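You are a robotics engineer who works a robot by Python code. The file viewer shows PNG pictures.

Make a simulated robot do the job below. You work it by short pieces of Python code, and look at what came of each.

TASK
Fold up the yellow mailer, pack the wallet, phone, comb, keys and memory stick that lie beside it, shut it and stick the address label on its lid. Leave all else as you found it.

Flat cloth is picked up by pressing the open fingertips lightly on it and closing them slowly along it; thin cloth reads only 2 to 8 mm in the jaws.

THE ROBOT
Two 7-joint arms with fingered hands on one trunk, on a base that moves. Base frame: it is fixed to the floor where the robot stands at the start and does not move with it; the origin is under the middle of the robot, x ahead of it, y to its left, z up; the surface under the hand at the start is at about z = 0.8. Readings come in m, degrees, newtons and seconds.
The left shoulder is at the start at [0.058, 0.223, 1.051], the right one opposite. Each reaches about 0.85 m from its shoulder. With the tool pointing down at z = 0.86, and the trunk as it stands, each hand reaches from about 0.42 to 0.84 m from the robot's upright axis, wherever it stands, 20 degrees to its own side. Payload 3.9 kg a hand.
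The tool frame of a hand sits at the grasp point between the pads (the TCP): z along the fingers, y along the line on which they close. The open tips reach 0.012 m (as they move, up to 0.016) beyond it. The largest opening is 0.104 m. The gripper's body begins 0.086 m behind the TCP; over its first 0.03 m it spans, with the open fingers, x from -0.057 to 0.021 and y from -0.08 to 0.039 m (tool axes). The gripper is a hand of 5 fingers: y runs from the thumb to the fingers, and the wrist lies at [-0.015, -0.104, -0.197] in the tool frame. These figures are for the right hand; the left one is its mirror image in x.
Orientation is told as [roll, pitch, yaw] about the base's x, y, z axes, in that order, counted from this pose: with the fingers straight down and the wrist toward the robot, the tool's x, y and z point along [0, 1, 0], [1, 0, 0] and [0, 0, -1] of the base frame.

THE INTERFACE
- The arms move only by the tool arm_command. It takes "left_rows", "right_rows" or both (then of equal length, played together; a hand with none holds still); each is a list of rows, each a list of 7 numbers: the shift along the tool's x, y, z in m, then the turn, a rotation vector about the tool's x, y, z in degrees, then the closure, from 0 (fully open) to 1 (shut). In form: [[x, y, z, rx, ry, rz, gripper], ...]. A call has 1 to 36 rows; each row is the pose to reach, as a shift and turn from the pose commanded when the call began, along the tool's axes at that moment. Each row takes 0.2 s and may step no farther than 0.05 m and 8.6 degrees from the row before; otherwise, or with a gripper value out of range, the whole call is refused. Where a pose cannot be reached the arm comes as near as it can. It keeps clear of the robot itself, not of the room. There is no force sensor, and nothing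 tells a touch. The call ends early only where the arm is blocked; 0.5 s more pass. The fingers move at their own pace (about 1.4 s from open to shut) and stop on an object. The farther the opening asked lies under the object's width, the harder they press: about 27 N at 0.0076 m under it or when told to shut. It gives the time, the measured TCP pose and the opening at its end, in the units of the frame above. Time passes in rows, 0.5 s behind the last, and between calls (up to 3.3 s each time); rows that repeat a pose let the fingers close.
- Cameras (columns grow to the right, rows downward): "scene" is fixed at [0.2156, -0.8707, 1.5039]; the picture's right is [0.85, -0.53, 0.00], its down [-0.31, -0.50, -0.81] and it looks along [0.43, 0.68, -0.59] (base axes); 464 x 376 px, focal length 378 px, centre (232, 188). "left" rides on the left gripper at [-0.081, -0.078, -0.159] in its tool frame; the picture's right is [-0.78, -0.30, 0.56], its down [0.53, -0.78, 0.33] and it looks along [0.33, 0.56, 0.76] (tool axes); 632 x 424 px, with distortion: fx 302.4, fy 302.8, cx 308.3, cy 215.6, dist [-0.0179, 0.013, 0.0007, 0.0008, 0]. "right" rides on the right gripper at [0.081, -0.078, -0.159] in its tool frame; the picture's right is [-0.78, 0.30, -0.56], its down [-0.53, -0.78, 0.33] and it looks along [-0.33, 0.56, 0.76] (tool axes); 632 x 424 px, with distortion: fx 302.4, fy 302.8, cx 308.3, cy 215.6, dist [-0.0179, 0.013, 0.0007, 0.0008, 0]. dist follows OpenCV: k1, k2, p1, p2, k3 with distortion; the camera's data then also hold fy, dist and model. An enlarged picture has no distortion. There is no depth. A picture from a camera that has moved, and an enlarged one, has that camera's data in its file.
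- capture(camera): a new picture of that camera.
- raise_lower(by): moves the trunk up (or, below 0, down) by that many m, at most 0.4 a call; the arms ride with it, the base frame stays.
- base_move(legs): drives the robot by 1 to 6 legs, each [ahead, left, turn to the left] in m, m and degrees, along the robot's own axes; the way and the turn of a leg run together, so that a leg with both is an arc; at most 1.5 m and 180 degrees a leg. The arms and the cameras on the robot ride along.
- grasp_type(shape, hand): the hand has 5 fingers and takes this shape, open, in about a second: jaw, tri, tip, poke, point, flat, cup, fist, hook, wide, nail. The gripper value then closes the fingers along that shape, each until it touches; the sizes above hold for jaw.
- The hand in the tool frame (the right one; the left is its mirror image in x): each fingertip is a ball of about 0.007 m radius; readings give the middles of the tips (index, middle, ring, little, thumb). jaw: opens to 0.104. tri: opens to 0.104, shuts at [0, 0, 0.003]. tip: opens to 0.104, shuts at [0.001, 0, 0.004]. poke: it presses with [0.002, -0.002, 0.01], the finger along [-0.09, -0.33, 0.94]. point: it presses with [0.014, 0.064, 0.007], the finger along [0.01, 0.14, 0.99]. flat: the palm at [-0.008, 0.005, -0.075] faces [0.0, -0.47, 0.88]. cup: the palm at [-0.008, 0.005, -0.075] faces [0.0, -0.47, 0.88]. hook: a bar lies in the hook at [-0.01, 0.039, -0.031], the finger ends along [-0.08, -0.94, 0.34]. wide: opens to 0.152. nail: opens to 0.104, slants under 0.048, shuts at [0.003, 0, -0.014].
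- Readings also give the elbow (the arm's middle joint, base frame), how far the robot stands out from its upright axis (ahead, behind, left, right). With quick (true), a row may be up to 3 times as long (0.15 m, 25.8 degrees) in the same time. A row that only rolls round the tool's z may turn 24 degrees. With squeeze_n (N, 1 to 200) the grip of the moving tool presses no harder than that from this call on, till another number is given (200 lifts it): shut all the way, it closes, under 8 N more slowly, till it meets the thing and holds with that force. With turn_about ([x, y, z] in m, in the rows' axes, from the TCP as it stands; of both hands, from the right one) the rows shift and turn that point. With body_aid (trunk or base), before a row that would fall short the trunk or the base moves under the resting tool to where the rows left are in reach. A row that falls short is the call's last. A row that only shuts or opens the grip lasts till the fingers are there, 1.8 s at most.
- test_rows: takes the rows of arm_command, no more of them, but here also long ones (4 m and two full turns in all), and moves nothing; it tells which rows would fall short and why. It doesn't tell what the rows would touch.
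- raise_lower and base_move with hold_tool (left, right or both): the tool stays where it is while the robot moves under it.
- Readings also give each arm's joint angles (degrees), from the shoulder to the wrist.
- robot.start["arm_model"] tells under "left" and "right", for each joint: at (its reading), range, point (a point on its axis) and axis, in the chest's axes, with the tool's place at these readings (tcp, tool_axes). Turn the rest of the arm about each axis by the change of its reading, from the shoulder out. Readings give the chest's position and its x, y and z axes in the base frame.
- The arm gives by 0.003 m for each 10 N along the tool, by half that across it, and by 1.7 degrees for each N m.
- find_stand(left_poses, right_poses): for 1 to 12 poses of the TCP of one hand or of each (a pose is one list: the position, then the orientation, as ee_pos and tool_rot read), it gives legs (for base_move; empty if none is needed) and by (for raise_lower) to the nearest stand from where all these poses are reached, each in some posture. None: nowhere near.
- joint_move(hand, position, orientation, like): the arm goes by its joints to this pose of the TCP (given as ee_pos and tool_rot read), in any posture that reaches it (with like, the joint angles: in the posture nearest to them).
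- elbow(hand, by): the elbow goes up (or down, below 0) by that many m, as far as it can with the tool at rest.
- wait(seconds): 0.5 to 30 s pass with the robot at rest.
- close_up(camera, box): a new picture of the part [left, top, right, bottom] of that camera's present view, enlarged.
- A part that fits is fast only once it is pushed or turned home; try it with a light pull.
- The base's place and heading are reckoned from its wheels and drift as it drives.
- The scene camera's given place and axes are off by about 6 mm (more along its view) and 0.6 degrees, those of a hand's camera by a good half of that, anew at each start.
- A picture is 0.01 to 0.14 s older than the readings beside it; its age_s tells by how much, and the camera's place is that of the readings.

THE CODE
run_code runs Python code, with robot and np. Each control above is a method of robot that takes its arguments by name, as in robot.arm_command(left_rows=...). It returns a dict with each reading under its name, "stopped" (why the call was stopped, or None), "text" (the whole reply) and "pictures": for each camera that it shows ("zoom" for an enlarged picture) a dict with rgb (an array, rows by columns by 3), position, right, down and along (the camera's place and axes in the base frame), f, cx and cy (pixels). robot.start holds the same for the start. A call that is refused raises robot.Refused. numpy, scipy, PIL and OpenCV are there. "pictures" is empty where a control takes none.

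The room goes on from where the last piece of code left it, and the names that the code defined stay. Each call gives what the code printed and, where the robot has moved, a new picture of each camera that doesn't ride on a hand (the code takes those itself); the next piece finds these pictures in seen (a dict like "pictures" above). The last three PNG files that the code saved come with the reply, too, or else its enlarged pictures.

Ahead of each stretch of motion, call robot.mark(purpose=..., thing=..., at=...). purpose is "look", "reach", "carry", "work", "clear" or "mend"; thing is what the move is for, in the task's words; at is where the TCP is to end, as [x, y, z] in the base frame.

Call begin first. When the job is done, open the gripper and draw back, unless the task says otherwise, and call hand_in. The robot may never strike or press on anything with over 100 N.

Request:
begin()

```text
The code runs in /workdir/runs/start0.
t: 0.0
left_ee_pos: [0.6071, 0.0782, 0.9922]
left_tool_rot: [0.1, 0.2, 0.0]
left_finger_gap: 0.1037
left_shape: jaw
left_fingertips: [[-0.0056, 0.0585, 0.003], [0.0105, 0.0591, 0.0036], [0.0272, 0.0601, -0.0009], [0.0428, 0.0572, -0.0189], [0.0, -0.0596, 0.0017]]
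left_joint angles: [94.8, 20.0, -56.5, 87.7, 49.6, -101.4, 51.7]
left_elbow: [0.3706, 0.3193, 1.0367]
right_ee_pos: [0.4414, -0.2312, 1.0496]
right_tool_rot: [0.0, 0.1, 0.0]
right_finger_gap: 0.1034
right_shape: jaw
right_fingertips: [[0.0057, 0.0582, 0.0034], [-0.0113, 0.0595, 0.0036], [-0.0286, 0.0588, -0.0003], [-0.0428, 0.0569, -0.0194], [-0.0002, -0.0589, 0.0026]]
right_joint angles: [95.8, 50.5, -41.0, 121.8, -104.5, 115.1, -122.8]
right_elbow: [0.2767, -0.4675, 1.0497]
trunk travel left (down, up): [-0.175, 0.216]
robot x, y, heading: [-0.0037, -0.001, -0.0]
stands out: [0.684, 0.423, 0.396, 0.547]
chest position: [0.0208, -0.0005, 1.0569]
chest axes: [[0.9856, 0.0001, -0.1689], [0.0, 1.0, 0.0009], [0.1689, -0.0009, 0.9856]]
at 0 s; pictures: scene
```

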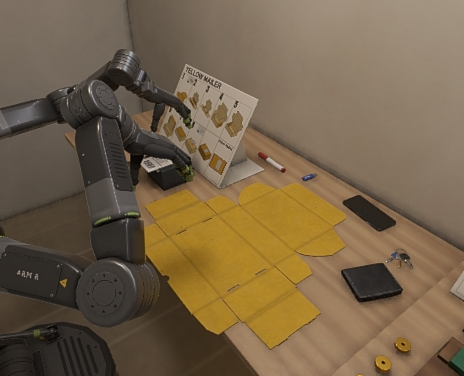

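```python
from PIL import Image
import json
print({k:v for k,v in robot.start.items() if k not in('pictures','text')})
def save(p,name,scale=1):
    im=Image.fromarray(p['rgb'])
    if scale!=1: im=im.resize((int(im.width*scale),int(im.height*scale)),Image.LANCZOS)
    im.save(name)
L=robot.capture(camera='left'); R=robot.capture(camera='right')
pl=L['pictures']['left']; pr=R['pictures']['right']
print({k:v for k,v in pl.items() if k!='rgb'})
save(pl,'l.png',1.5); save(pr,'r.png',1.5)
z=robot.close_up(camera='scene',box=[150,55,270,195])['pictures']['zoom']
save(z,'z.png')
print({k:v for k,v in z.items() if k!='rgb'}, z['rgb'].shape)
```

```text
{'stopped': None, 't': 0.0, 'left_ee_pos': [0.6071, 0.0782, 0.9922], 'left_tool_rot': [0.1, 0.2, 0.0], 'left_finger_gap': 0.1037, 'left_shape': 'jaw', 'left_fingertips': [[-0.0056, 0.0585, 0.003], [0.0105, 0.0591, 0.0036], [0.0272, 0.0601, -0.0009], [0.0428, 0.0572, -0.0189], [0.0, -0.0596, 0.0017]], 'left_joint angles': [94.8, 20.0, -56.5, 87.7, 49.6, -101.4, 51.7], 'left_elbow': [0.3706, 0.3193, 1.0367], 'right_ee_pos': [0.4414, -0.2312, 1.0496], 'right_tool_rot': [0.0, 0.1, 0.0], 'right_finger_gap': 0.1034, 'right_shape': 'jaw', 'right_fingertips': [[0.0057, 0.0582, 0.0034], [-0.0113, 0.0595, 0.0036], [-0.0286, 0.0588, -0.0003], [-0.0428, 0.0569, -0.0194], [-0.0002, -0.0589, 0.0026]], 'right_joint angles': [95.8, 50.5, -41.0, 121.8, -104.5, 115.1, -122.8], 'right_elbow': [0.2767, -0.4675, 1.0497], 'trunk travel left (down, up)': [-0.175, 0.216], 'robot x, y, heading': [-0.0037, -0.001, -0.0], 'stands out': [0.684, 0.423, 0.396, 0.547], 'chest position': [0.0208, -0.0005, 1.0569], 'chest axes': [[0.9856, 0.0001, -0.1689], [0.0, 1.0, 0.0009], [0.1689, -0.0009, 0.9856]], 'arm_model': {'left': {'at': [94.84, 20.0, -56.47, 87.74,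 49.65, -101.36, 51.67], 'range': [[-66.0, 170.0], [-23.0, 147.0], [-147.0, 147.0], [2.0, 144.0], [-164.0, 164.0], [-115.0, 115.0], [-172.0, 172.0]], 'point': [[0.0375, 0.1545, 0.0002], [0.0375, 0.224, 0.0001], [0.1295, 0.2576, 0.0081], [0.3489, 0.3203, 0.0382], [0.3938, 0.2534, 0.0954], [0.4499, 0.0953, 0.2143], [0.49, 0.0953, 0.1766]], 'axis': [[-0.0001, -1.0, 0.0009], [-0.0866, 0.0009, 0.9962], [-0.9362, -0.3419, -0.0811], [0.2603, -0.5198, -0.8136], [-0.2728, 0.7688, -0.5784], [-0.5373, -0.6205, -0.5712], [-0.7287, 0.0004, 0.6849]], 'slides': [False, False, False, False, False, False, False], 'tcp': [0.5863, 0.0802, 0.0377], 'tool_axes': [[0.0, 1.0, -0.0006], [0.9855, 0.0001, 0.1698], [0.1698, -0.0006, -0.9855]]}, 'right': {'at': [95.83, 50.47, -41.01, 121.8, -104.53, 115.05, -122.84], 'range': [[-66.0, 170.0], [-23.0, 147.0], [-147.0, 147.0], [2.0, 144.0], [-164.0, 164.0], [-115.0, 115.0], [-172.0, 172.0]], 'point': [[0.0374, -0.1526, 0.0005], [0.0374, -0.2221, 0.0005], [0.0996, -0.2979, 0.0071], [0.2532, -0.4665, 0.0385], [0.2712, -0.4014, 0.1107], [0.2769, -0.2447, 0.2437], [0.317, -0.2448, 0.2061]], 'axis': [[-0.0001, -1.0, 0.0009], [0.1039, -0.0009, -0.9946], [0.6329, -0.7713, 0.0668], [-0.6471, -0.4797, 0.5926], [0.0277, 0.7619, 0.6471], [-0.5751, 0.5416, -0.6131], [0.7289, -0.0009, -0.6846]], 'slides': [False, False, False, False, False, False, False], 'tcp': [0.4134, -0.23, 0.0671], 'tool_axes': [[0.0001, 1.0, -0.0012], [0.9854, 0.0001, 0.1701], [0.1701, -0.0012, -0.9854]]}}}
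{'position': array([ 0.5274, -0.0033,  1.1513]), 'right': array([-0.2965, -0.7761, -0.5565]), 'down': array([-0.7783,  0.5341, -0.3301]), 'along': array([ 0.5535,  0.3353, -0.7624]), 'f': 302.4, 'cx': 308.3, 'cy': 215.6, 'fy': 302.8, 'dist': array([-0.0179,  0.013 ,  0.0007,  0.0008,  0.    ]), 'model': 'radial', 'age_s': 0.046}
{'position': array([ 0.2156, -0.8707,  1.5039]), 'right': array([ 0.8481, -0.5298,  0.    ]), 'down': array([-0.3127, -0.5005, -0.8073]), 'along': array([ 0.4277,  0.6847, -0.5901]), 'f': 1014.2, 'cx': 291.1, 'cy': 357.2, 'age_s': 0.095} (376, 464, 3)
at 0 s; pictures: l.png, r.png, z.png
```

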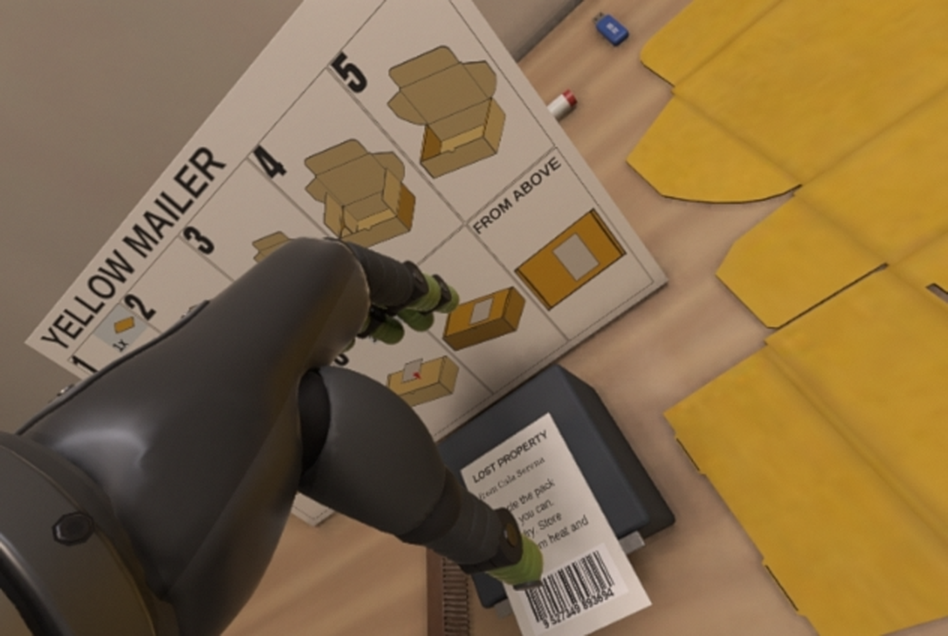

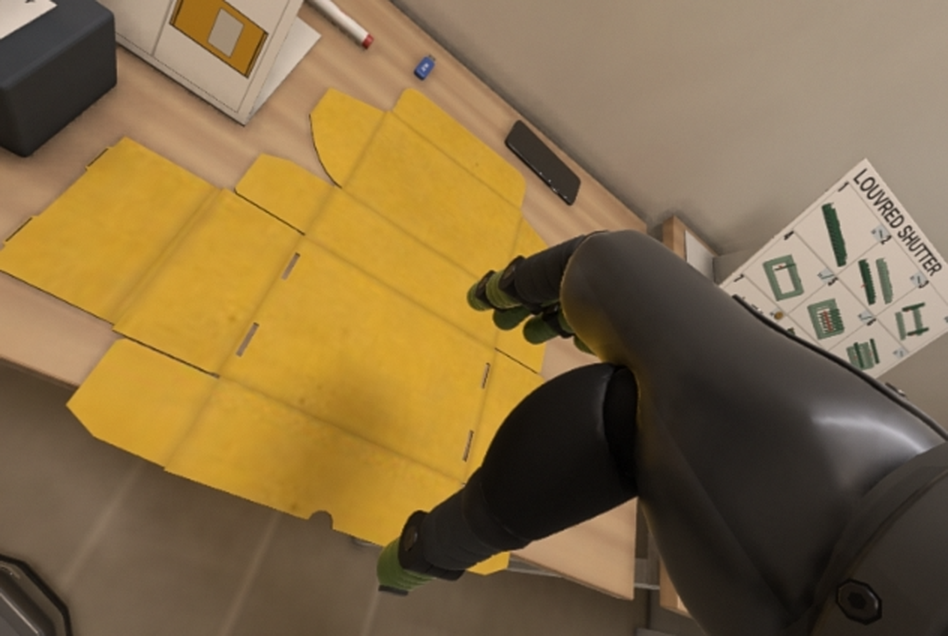

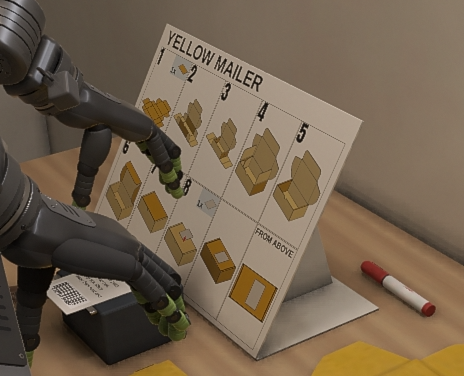

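```python
def zoom(cam,box,name=None,scale=1):
    z=robot.close_up(camera=cam,box=box)['pictures']['zoom']
    if name: save(z,name,scale)
    return z
a=zoom('scene',[168,78,218,135],'a.png',2)
b=zoom('scene',[195,85,252,142],'b.png',2)
c=zoom('scene',[158,110,230,180],'c.png',2)
```

```text
at 0 s; pictures: a.png, b.png, c.png
```

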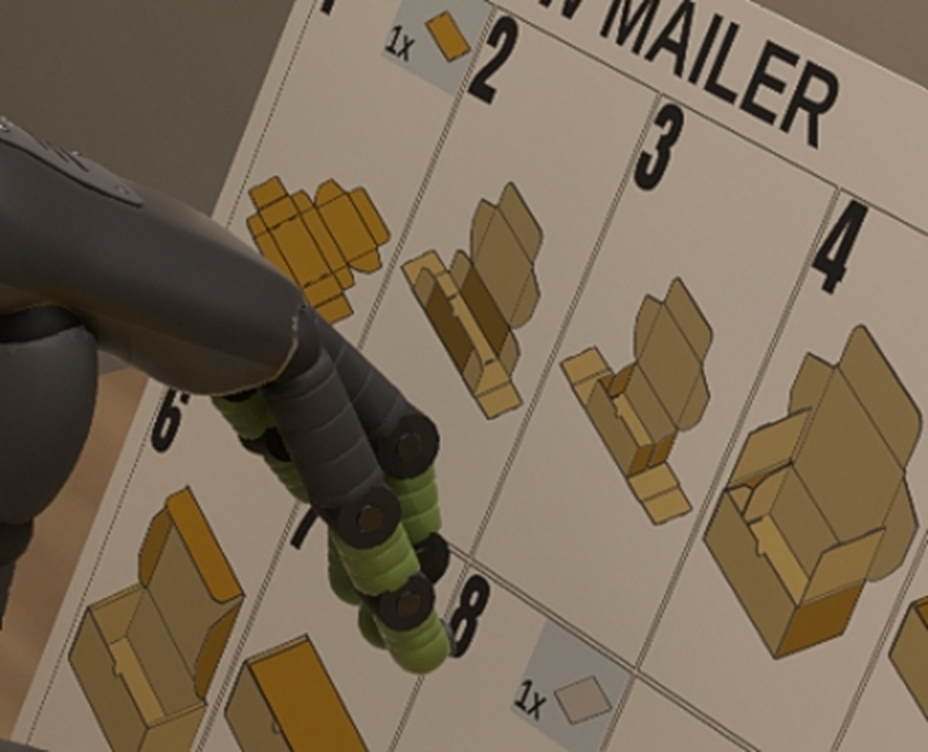

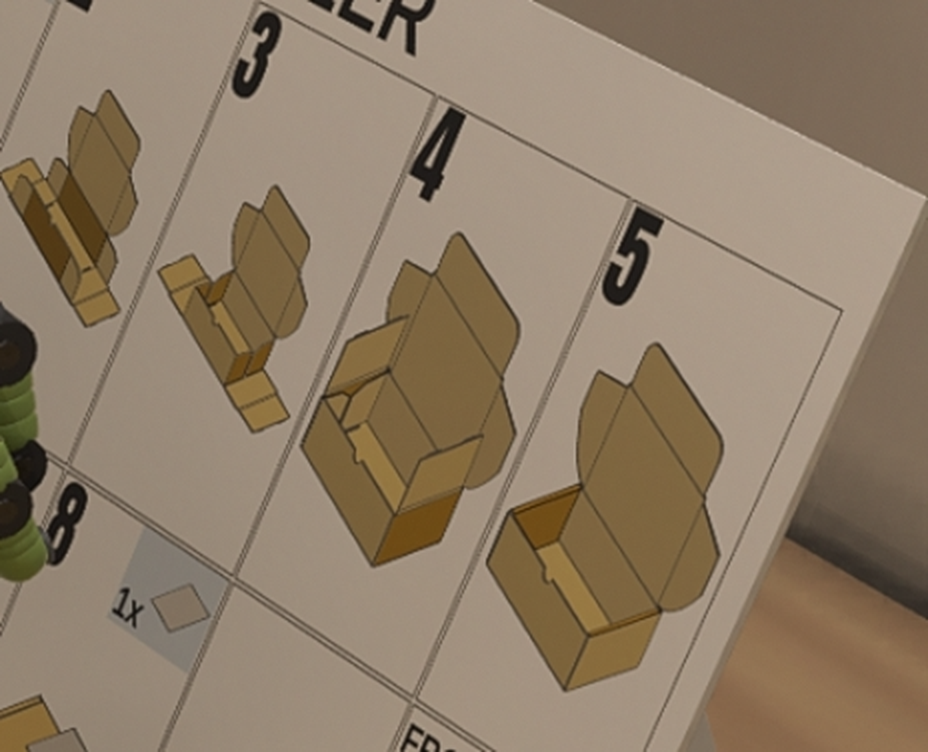

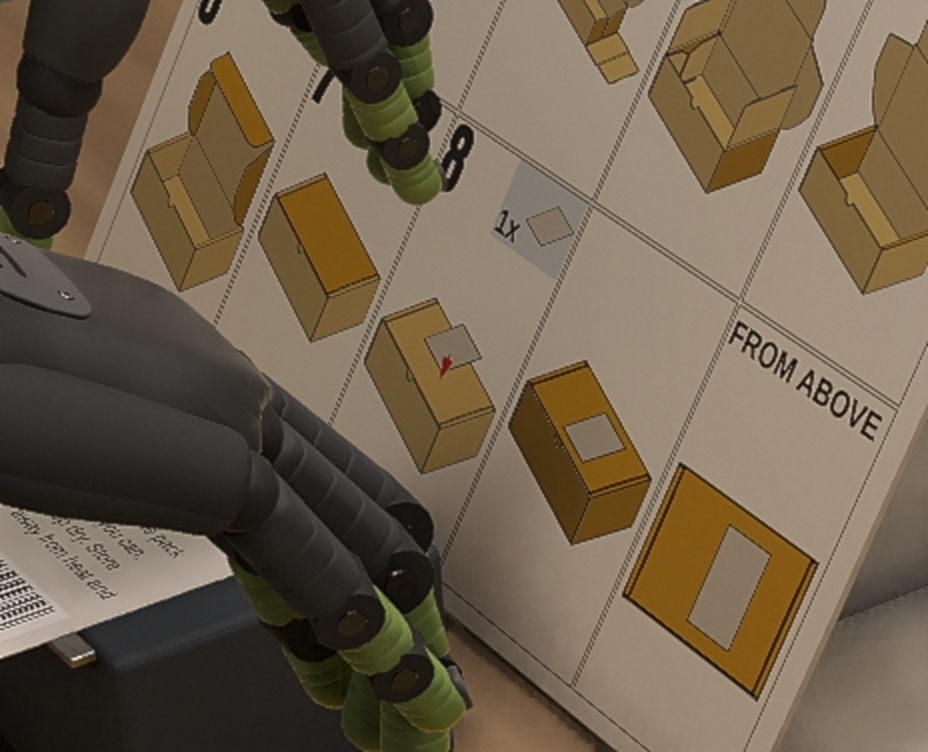

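```python
a=zoom('left',[190,15,350,175],'a.png',1.6)
b=zoom('left',[240,120,440,290],'b.png',1.6)
c=zoom('left',[270,230,470,424],'c.png',1.6)
```

```text
at 0 s; pictures: a.png, b.png, c.png
```

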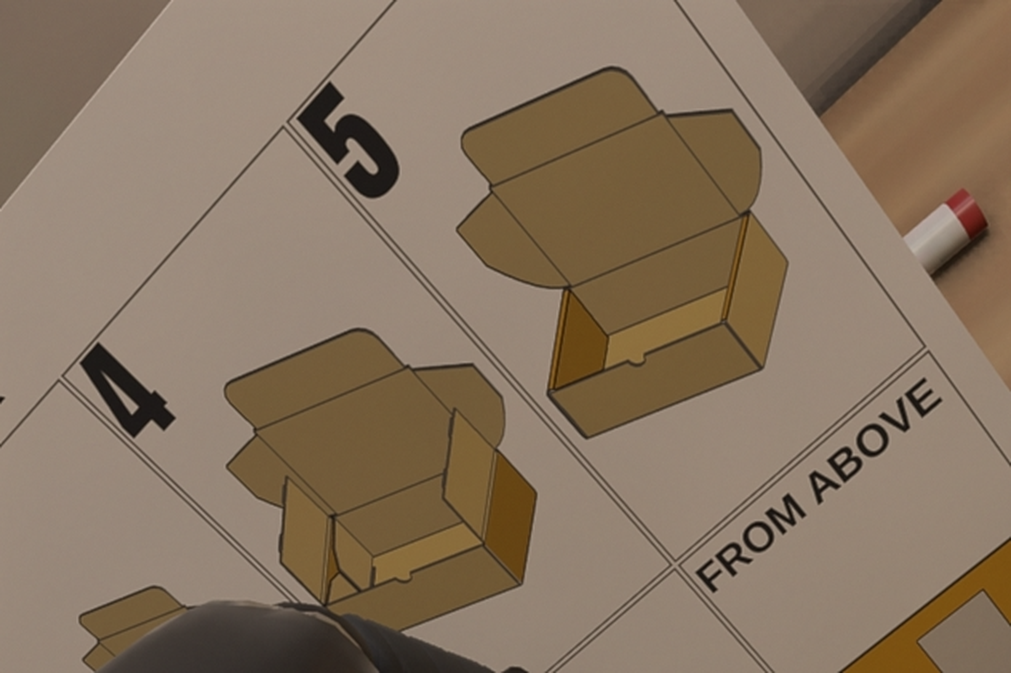

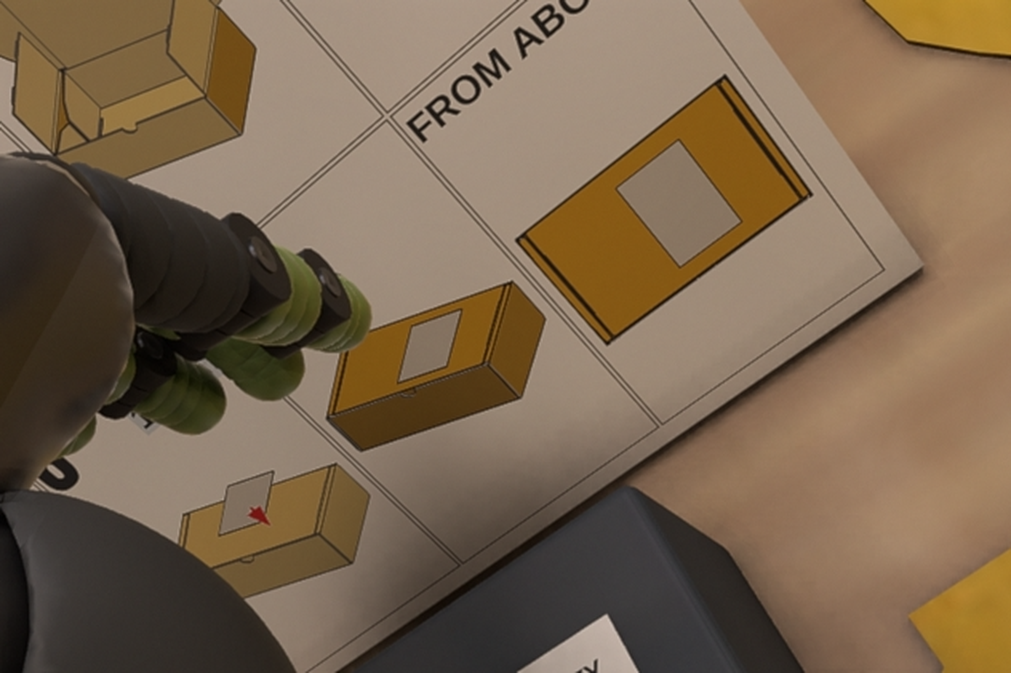

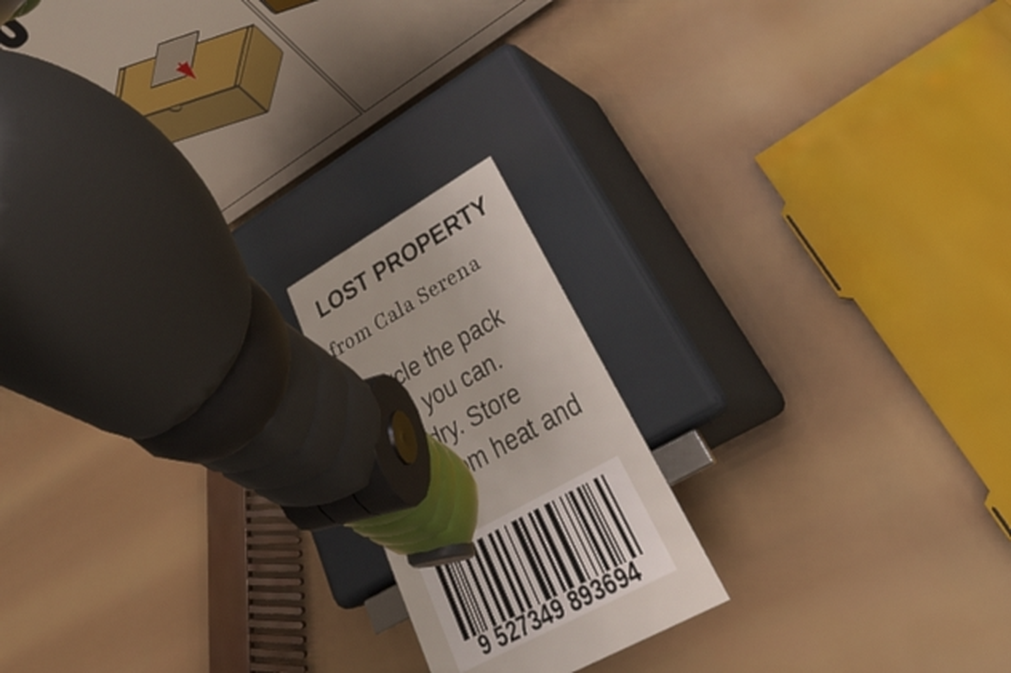

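```python
S=robot.capture(camera='scene')['pictures']['scene']
a=zoom('scene',[130,165,360,351],'a.png',2)
b=zoom('scene',[320,180,464,320],'b.png',2)
c=zoom('scene',[50,100,210,230],'c.png',2)
```

```text
at 0 s; pictures: a.png, b.png, c.png
```

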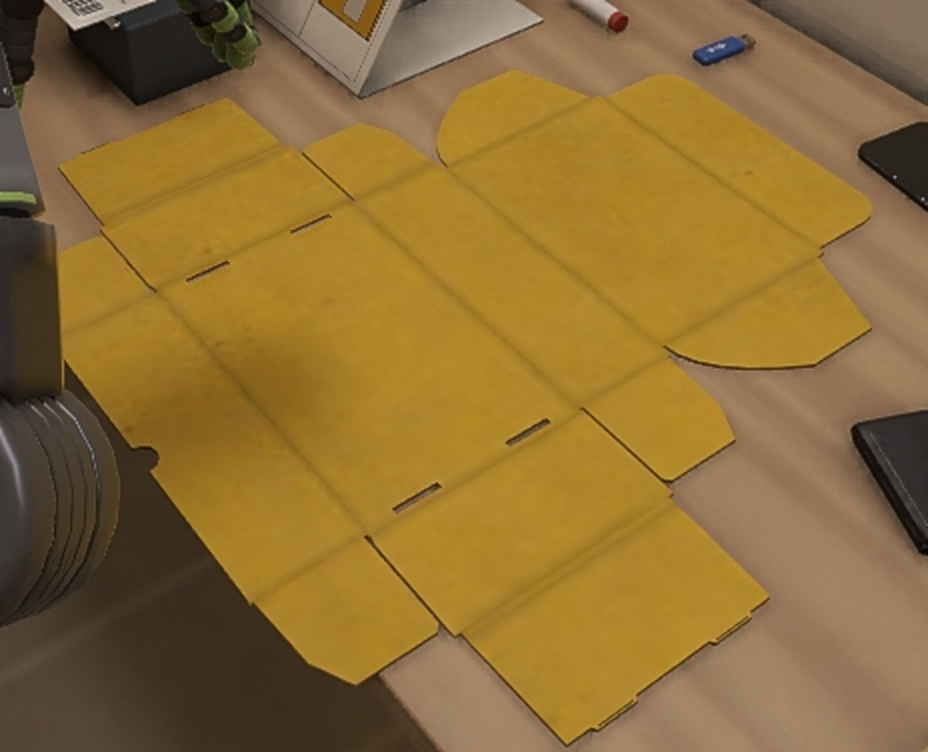

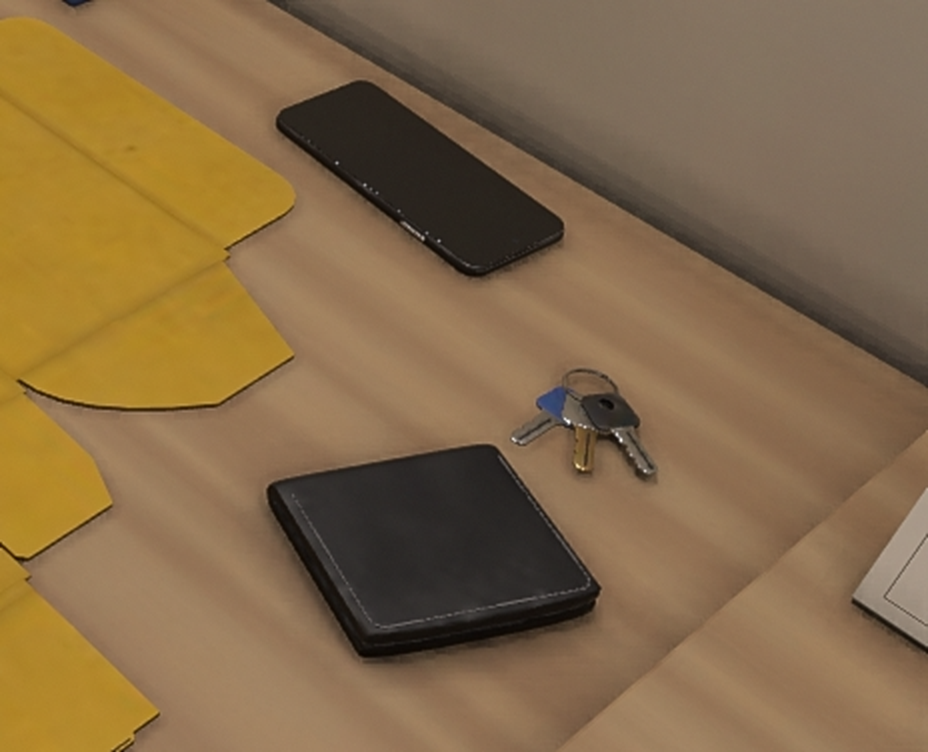

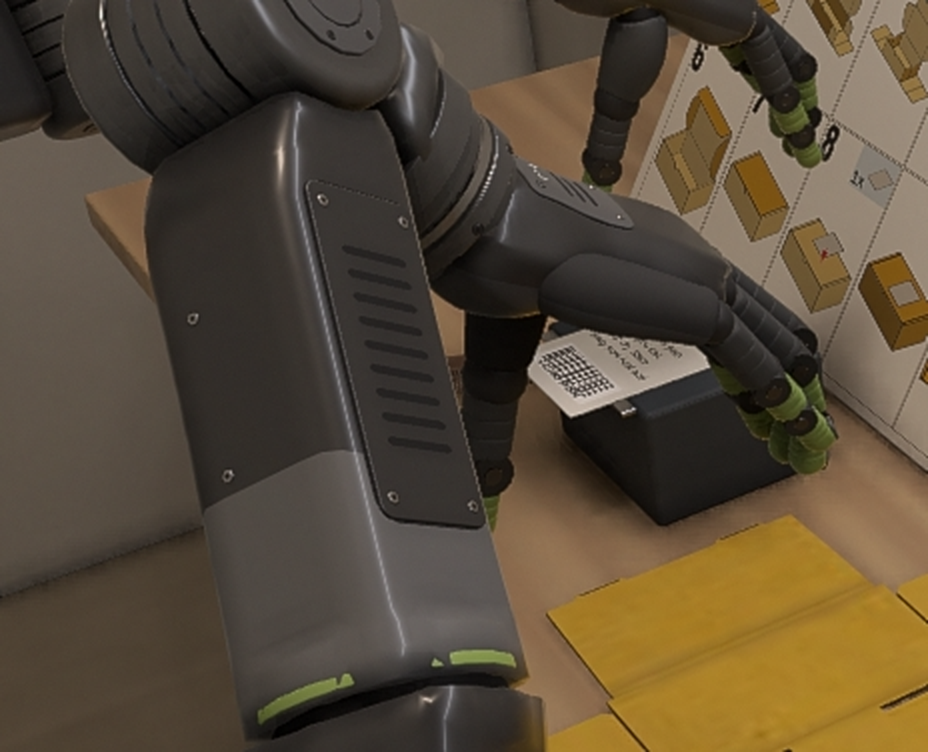

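```python
import cv2
from scipy.spatial.transform import Rotation as Rot
def proj(p,P):
    P=np.asarray(P,float); d=P-np.array(p['position'])
    zc=d@np.array(p['along']); x=d@np.array(p['right'])/zc; y=d@np.array(p['down'])/zc
    if 'dist' in p and p['dist'] is not None:
        k1,k2,p1,p2,k3=p['dist']; r2=x*x+y*y; s=1+k1*r2+k2*r2*r2+k3*r2**3
        x,y=x*s+2*p1*x*y+p2*(r2+2*x*x), y*s+p1*(r2+2*y*y)+2*p2*x*y
    u=p['f']*x+p['cx']; v=p.get('fy',p['f'])*y+p['cy']
    u=np.where(zc>0,u,-1e4)
    return np.stack([u,v],-1)
def ray(p,u,v):
    x=(u-p['cx'])/p['f']; y=(v-p['cy'])/p.get('fy',p['f'])
    if 'dist' in p and p['dist'] is not None:
        x,y=cv2.undistortPoints(np.array([[[x,y]]],float),np.eye(3),np.array(p['dist']))[0,0]
    d=np.array(p['along'])+x*np.array(p['right'])+y*np.array(p['down'])
    return np.array(p['position'],float),d/np.linalg.norm(d)
def onz(p,u,v,z):
    o,d=ray(p,u,v); return o+d*(z-o[2])/d[2]
def tri(*obs):
    A=np.zeros((3,3));b=np.zeros(3);rs=[]
    for p,u,v in obs:
        o,d=ray(p,u,v);M=np.eye(3)-np.outer(d,d);A+=M;b+=M@o;rs.append((M,o))
    X=np.linalg.solve(A,b)
    return X,[round(float(np.linalg.norm(M@(X-o))),4) for M,o in rs]
def ortho(p,z,xr=(0.3,1.05),yr=(-0.65,0.35),res=0.001,name=None,grid=0.05):
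    xs=np.arange(xr[1],xr[0],-res); ys=np.arange(yr[1],yr[0],-res)
    X,Y=np.meshgrid(xs,ys,indexing='ij')
    uv=proj(p,np.stack([X,Y,np.full_like(X,z)],-1)).astype(np.float32)
    im=cv2.remap(p['rgb'],uv[...,0],uv[...,1],cv2.INTER_CUBIC)
    if grid:
        ov=im.copy()
        for x in np.arange(np.ceil(xr[0]/grid)*grid,xr[1],grid):
            r=int(round((xr[1]-x)/res)); cv2.line(ov,(0,r),(im.shape[1],r),(0,255,255),1)
        for y in np.arange(np.ceil(yr[0]/grid)*grid,yr[1],grid):
            c=int(round((yr[1]-y)/res)); cv2.line(ov,(c,0),(c,im.shape[0]),(0,255,255),1)
        im=cv2.addWeighted(im,0.78,ov,0.22,0)
        for x in np.arange(np.ceil(xr[0]/grid)*grid,xr[1],grid):
            r=int(round((xr[1]-x)/res)); cv2.putText(im,'%.2f'%x,(2,r-2),0,0.4,(255,255,255),1)
        for y in np.arange(np.ceil(yr[0]/grid)*grid,yr[1],grid):
            c=int(round((yr[1]-y)/res)); cv2.putText(im,'%.2f'%y,(c+1,12),0,0.36,(255,255,255),1)
    if name: Image.fromarray(im).save(name)
    return im
np.set_printoptions(precision=4,suppress=True,linewidth=160)
# correspondences
za=zoom('scene',[130,165,360,351])
cor={'Lroll near corner':((59,166),(0,268),None),'Lroll far corner':((228,98),(126,137),(664,412)),'R slot near a':((394,511),(465,460),None),'L slot near a':((187,279),(239,356),None),'L slot far b':((330,215),(297,253),(928,286)),'usb':((724,49),(425,68),(612,28))}
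for k,(s,r,l) in cor.items():
    obs=[(za,s[0]/2,s[1]/2),(pr,r[0]/1.5,r[1]/1.5)]
    print(k,tri(*obs))
    if l: print('   l-r',tri(obs[1],(pl,l[0]/1.5,l[1]/1.5)),' l-s',tri(obs[0],(pl,l[0]/1.5,l[1]/1.5)))
ortho(pr,0.8,name='a.png'); ortho(S,0.8,name='b.png'); ortho(pl,0.8,name='c.png');
```

```text
Lroll near corner (array([0.4687, 0.0209, 0.7898]), [0.0066, 0.0066])
Lroll far corner (array([0.6156, 0.0341, 0.7918]), [0.0086, 0.0086])
   l-r (array([0.6115, 0.0264, 0.8148]), [0.0003, 0.0003])  l-s (array([0.6125, 0.0295, 0.7902]), [0.0055, 0.0055])
R slot near a (array([ 0.5109, -0.3881,  0.7988]), [0.006, 0.006])
L slot near a (array([ 0.4945, -0.146 ,  0.7947]), [0.0059, 0.0059])
L slot far b (array([ 0.6116, -0.1363,  0.7944]), [0.0076, 0.0076])
   l-r (array([ 0.6095, -0.1359,  0.8111]), [0.0007, 0.0007])  l-s (array([ 0.6082, -0.1403,  0.7944]), [0.0047, 0.0047])
usb (array([ 0.9819, -0.1316,  0.8037]), [0.0081, 0.0081])
   l-r (array([ 0.9739, -0.1293,  0.8157]), [0.0021, 0.0021])  l-s (array([ 0.9814, -0.1326,  0.8008]), [0.0054, 0.0054])
at 0 s; pictures: a.png, b.png, c.png
```

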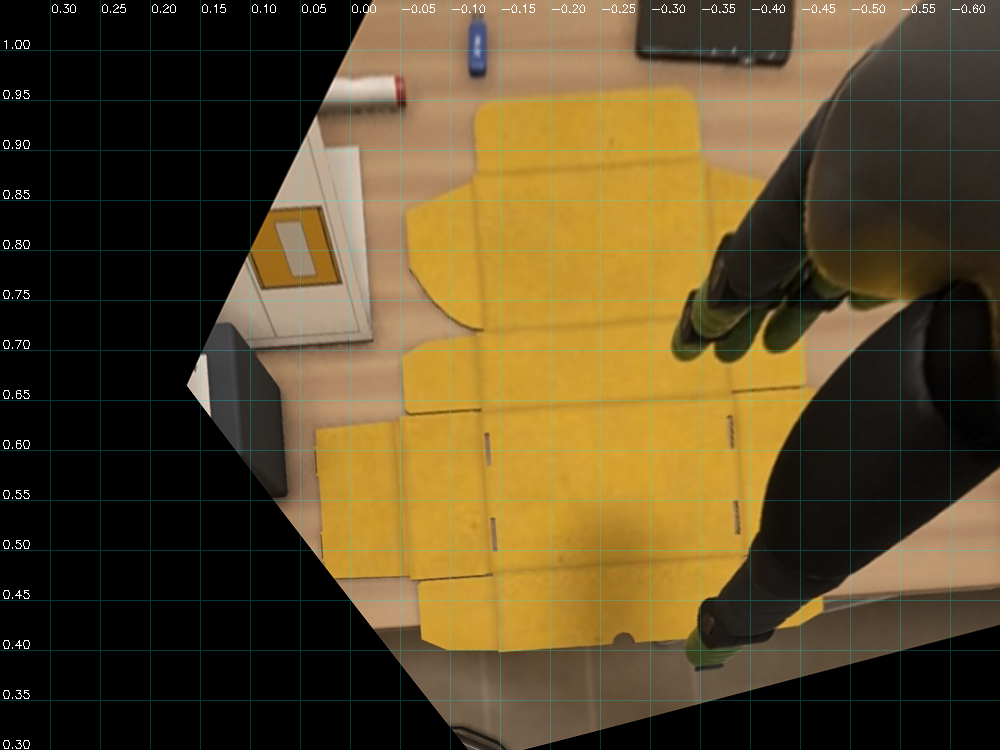

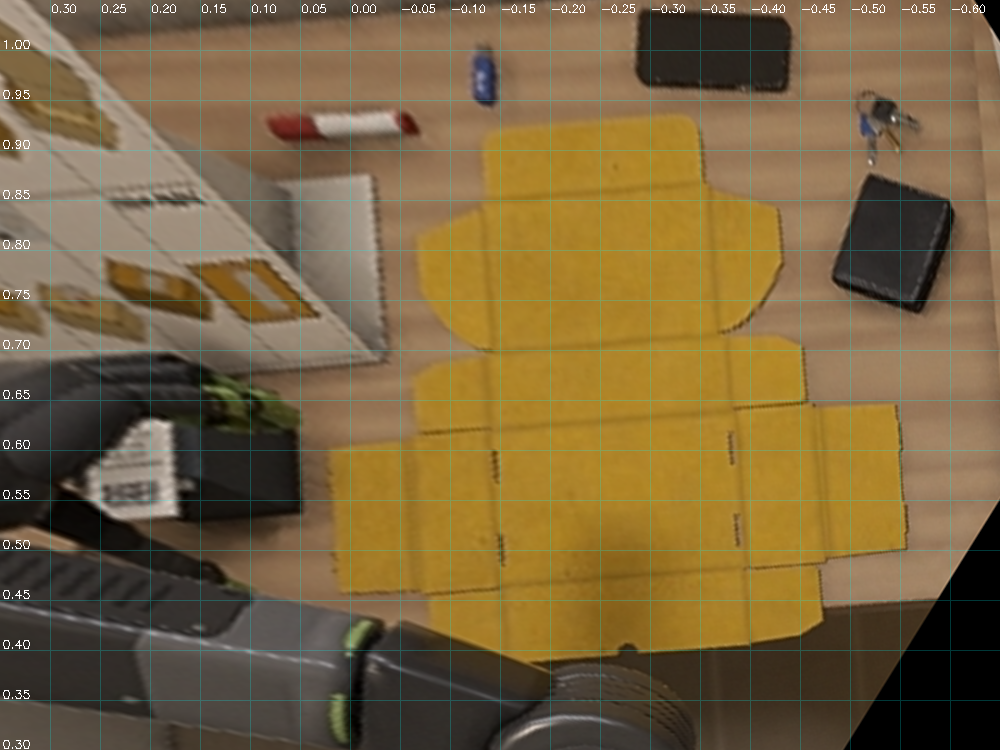

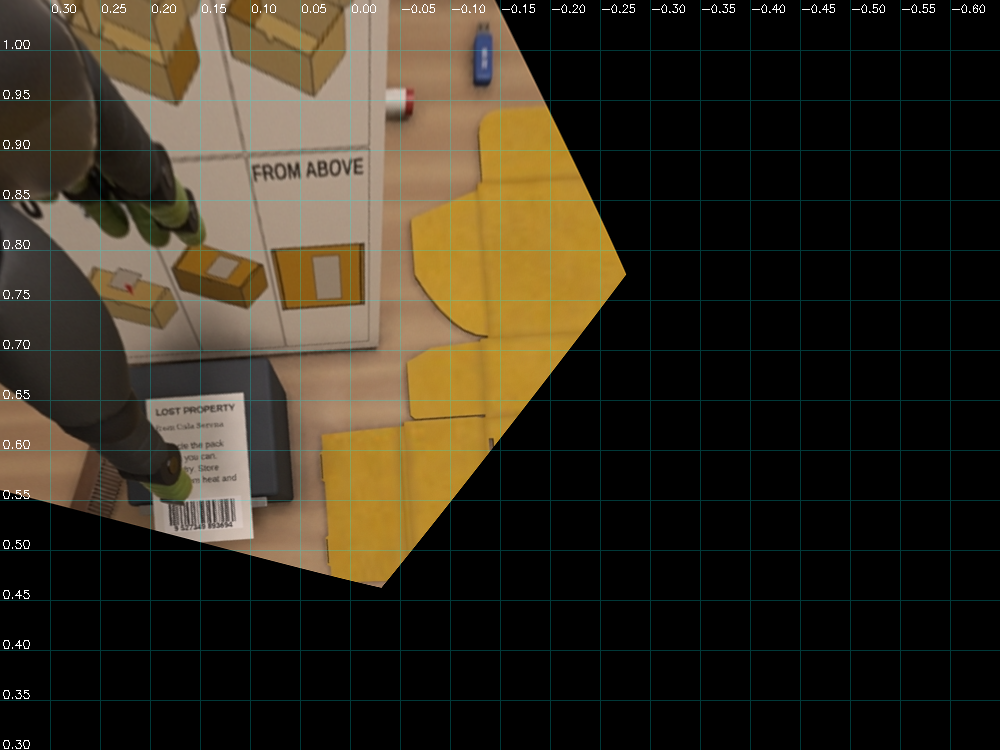

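```python
import time
t0=time.time()
a=zoom('right',[0,70,200,270],'a.png',1.6)
print(time.time()-t0, a['rgb'].shape, a['f'])
b=zoom('right',[230,320,330,410],'b.png',1.4)
c=zoom('right',[295,155,405,245],'c.png',1.4)
```

```text
1.7164421081542969 (421, 632, 3) 632.7
at 0 s; pictures: a.png, b.png, c.png
```

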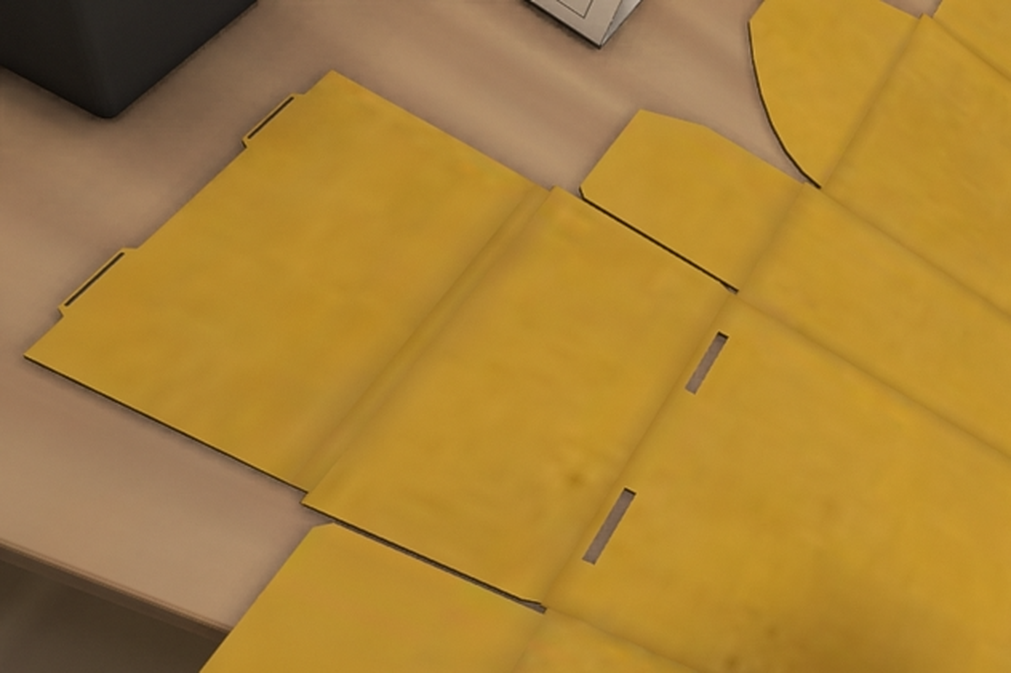

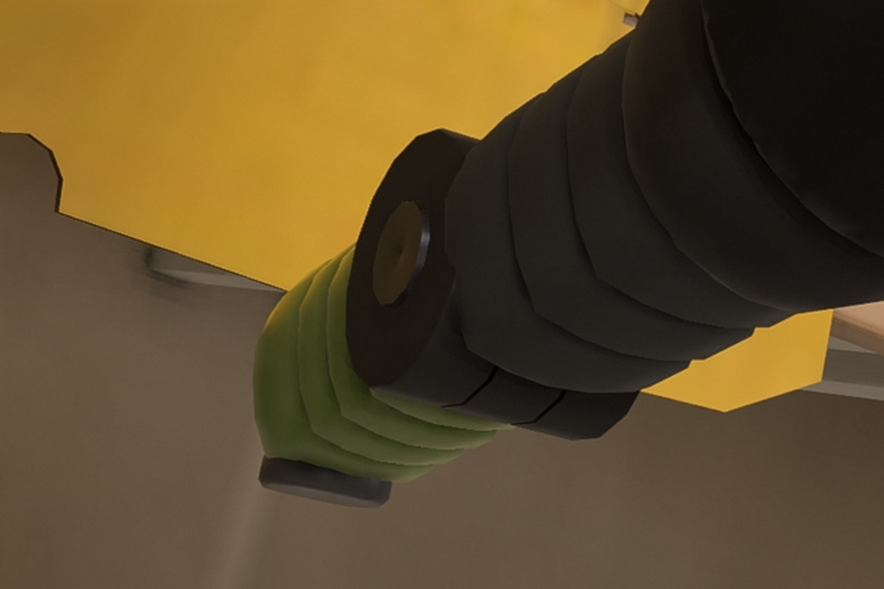

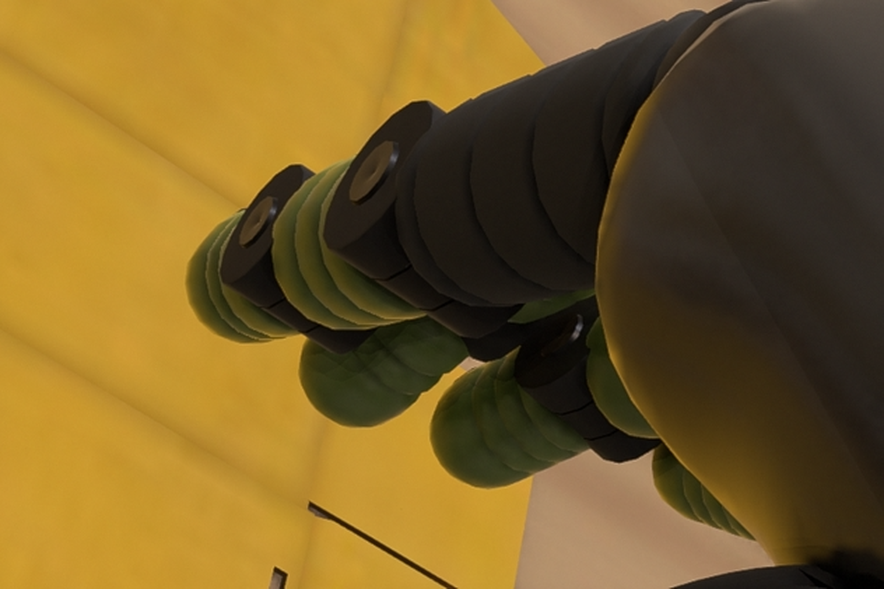

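```python
def tiles(cam,boxes):
    return [zoom(cam,list(map(int,b))) for b in boxes]
def ortho_multi(ps,z,xr,yr,res,name=None,grid=0.05,corr=None):
    xs=np.arange(xr[1],xr[0],-res); ys=np.arange(yr[1],yr[0],-res)
    X,Y=np.meshgrid(xs,ys,indexing='ij'); P=np.stack([X,Y,np.full_like(X,z)],-1)
    out=np.zeros(X.shape+(3,),np.uint8); best=np.full(X.shape,-1.0)
    for p in ps:
        if corr: p=corr(p)
        uv=proj(p,P).astype(np.float32); h,w=p['rgb'].shape[:2]
        m=np.minimum(np.minimum(uv[...,0],w-1-uv[...,0]),np.minimum(uv[...,1],h-1-uv[...,1]))
        im=cv2.remap(p['rgb'],uv[...,0],uv[...,1],cv2.INTER_CUBIC)
        sel=(m>best)&(m>=0); out[sel]=im[sel]; best[sel]=m[sel]
    if name: Image.fromarray(out).save(name)
    return out
TS=tiles('scene',[[x,y,x+98,y+80] for x in (130,215,300) for y in (160,228,296)])
TR=tiles('right',[[x,y,x+180,y+120] for x in (0,150,260) for y in (30,125,220,300)])
TL=tiles('left',[[x,y,x+180,y+120] for x in (300,452) for y in (0,100,200,304)])
print([ (t['rgb'].shape,t['f'],t['cx'],t['cy']) for t in TR[:3]])
xr=(0.36,1.04); yr=(-0.62,0.08); res=0.0006
oS=ortho_multi(TS,0.805,xr,yr,res,'a.png'); oR=ortho_multi(TR,0.805,xr,yr,res,'b.png'); oL=ortho_multi(TL,0.805,xr,yr,res,'c.png')
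```

```text
[((421, 632, 3), 1052.5, 1080.4, 650.5), ((421, 632, 3), 1052.0, 1080.0, 318.1), ((421, 632, 3), 1052.0, 1080.0, -14.1)]
at 0 s; pictures: a.png, b.png, c.png
```

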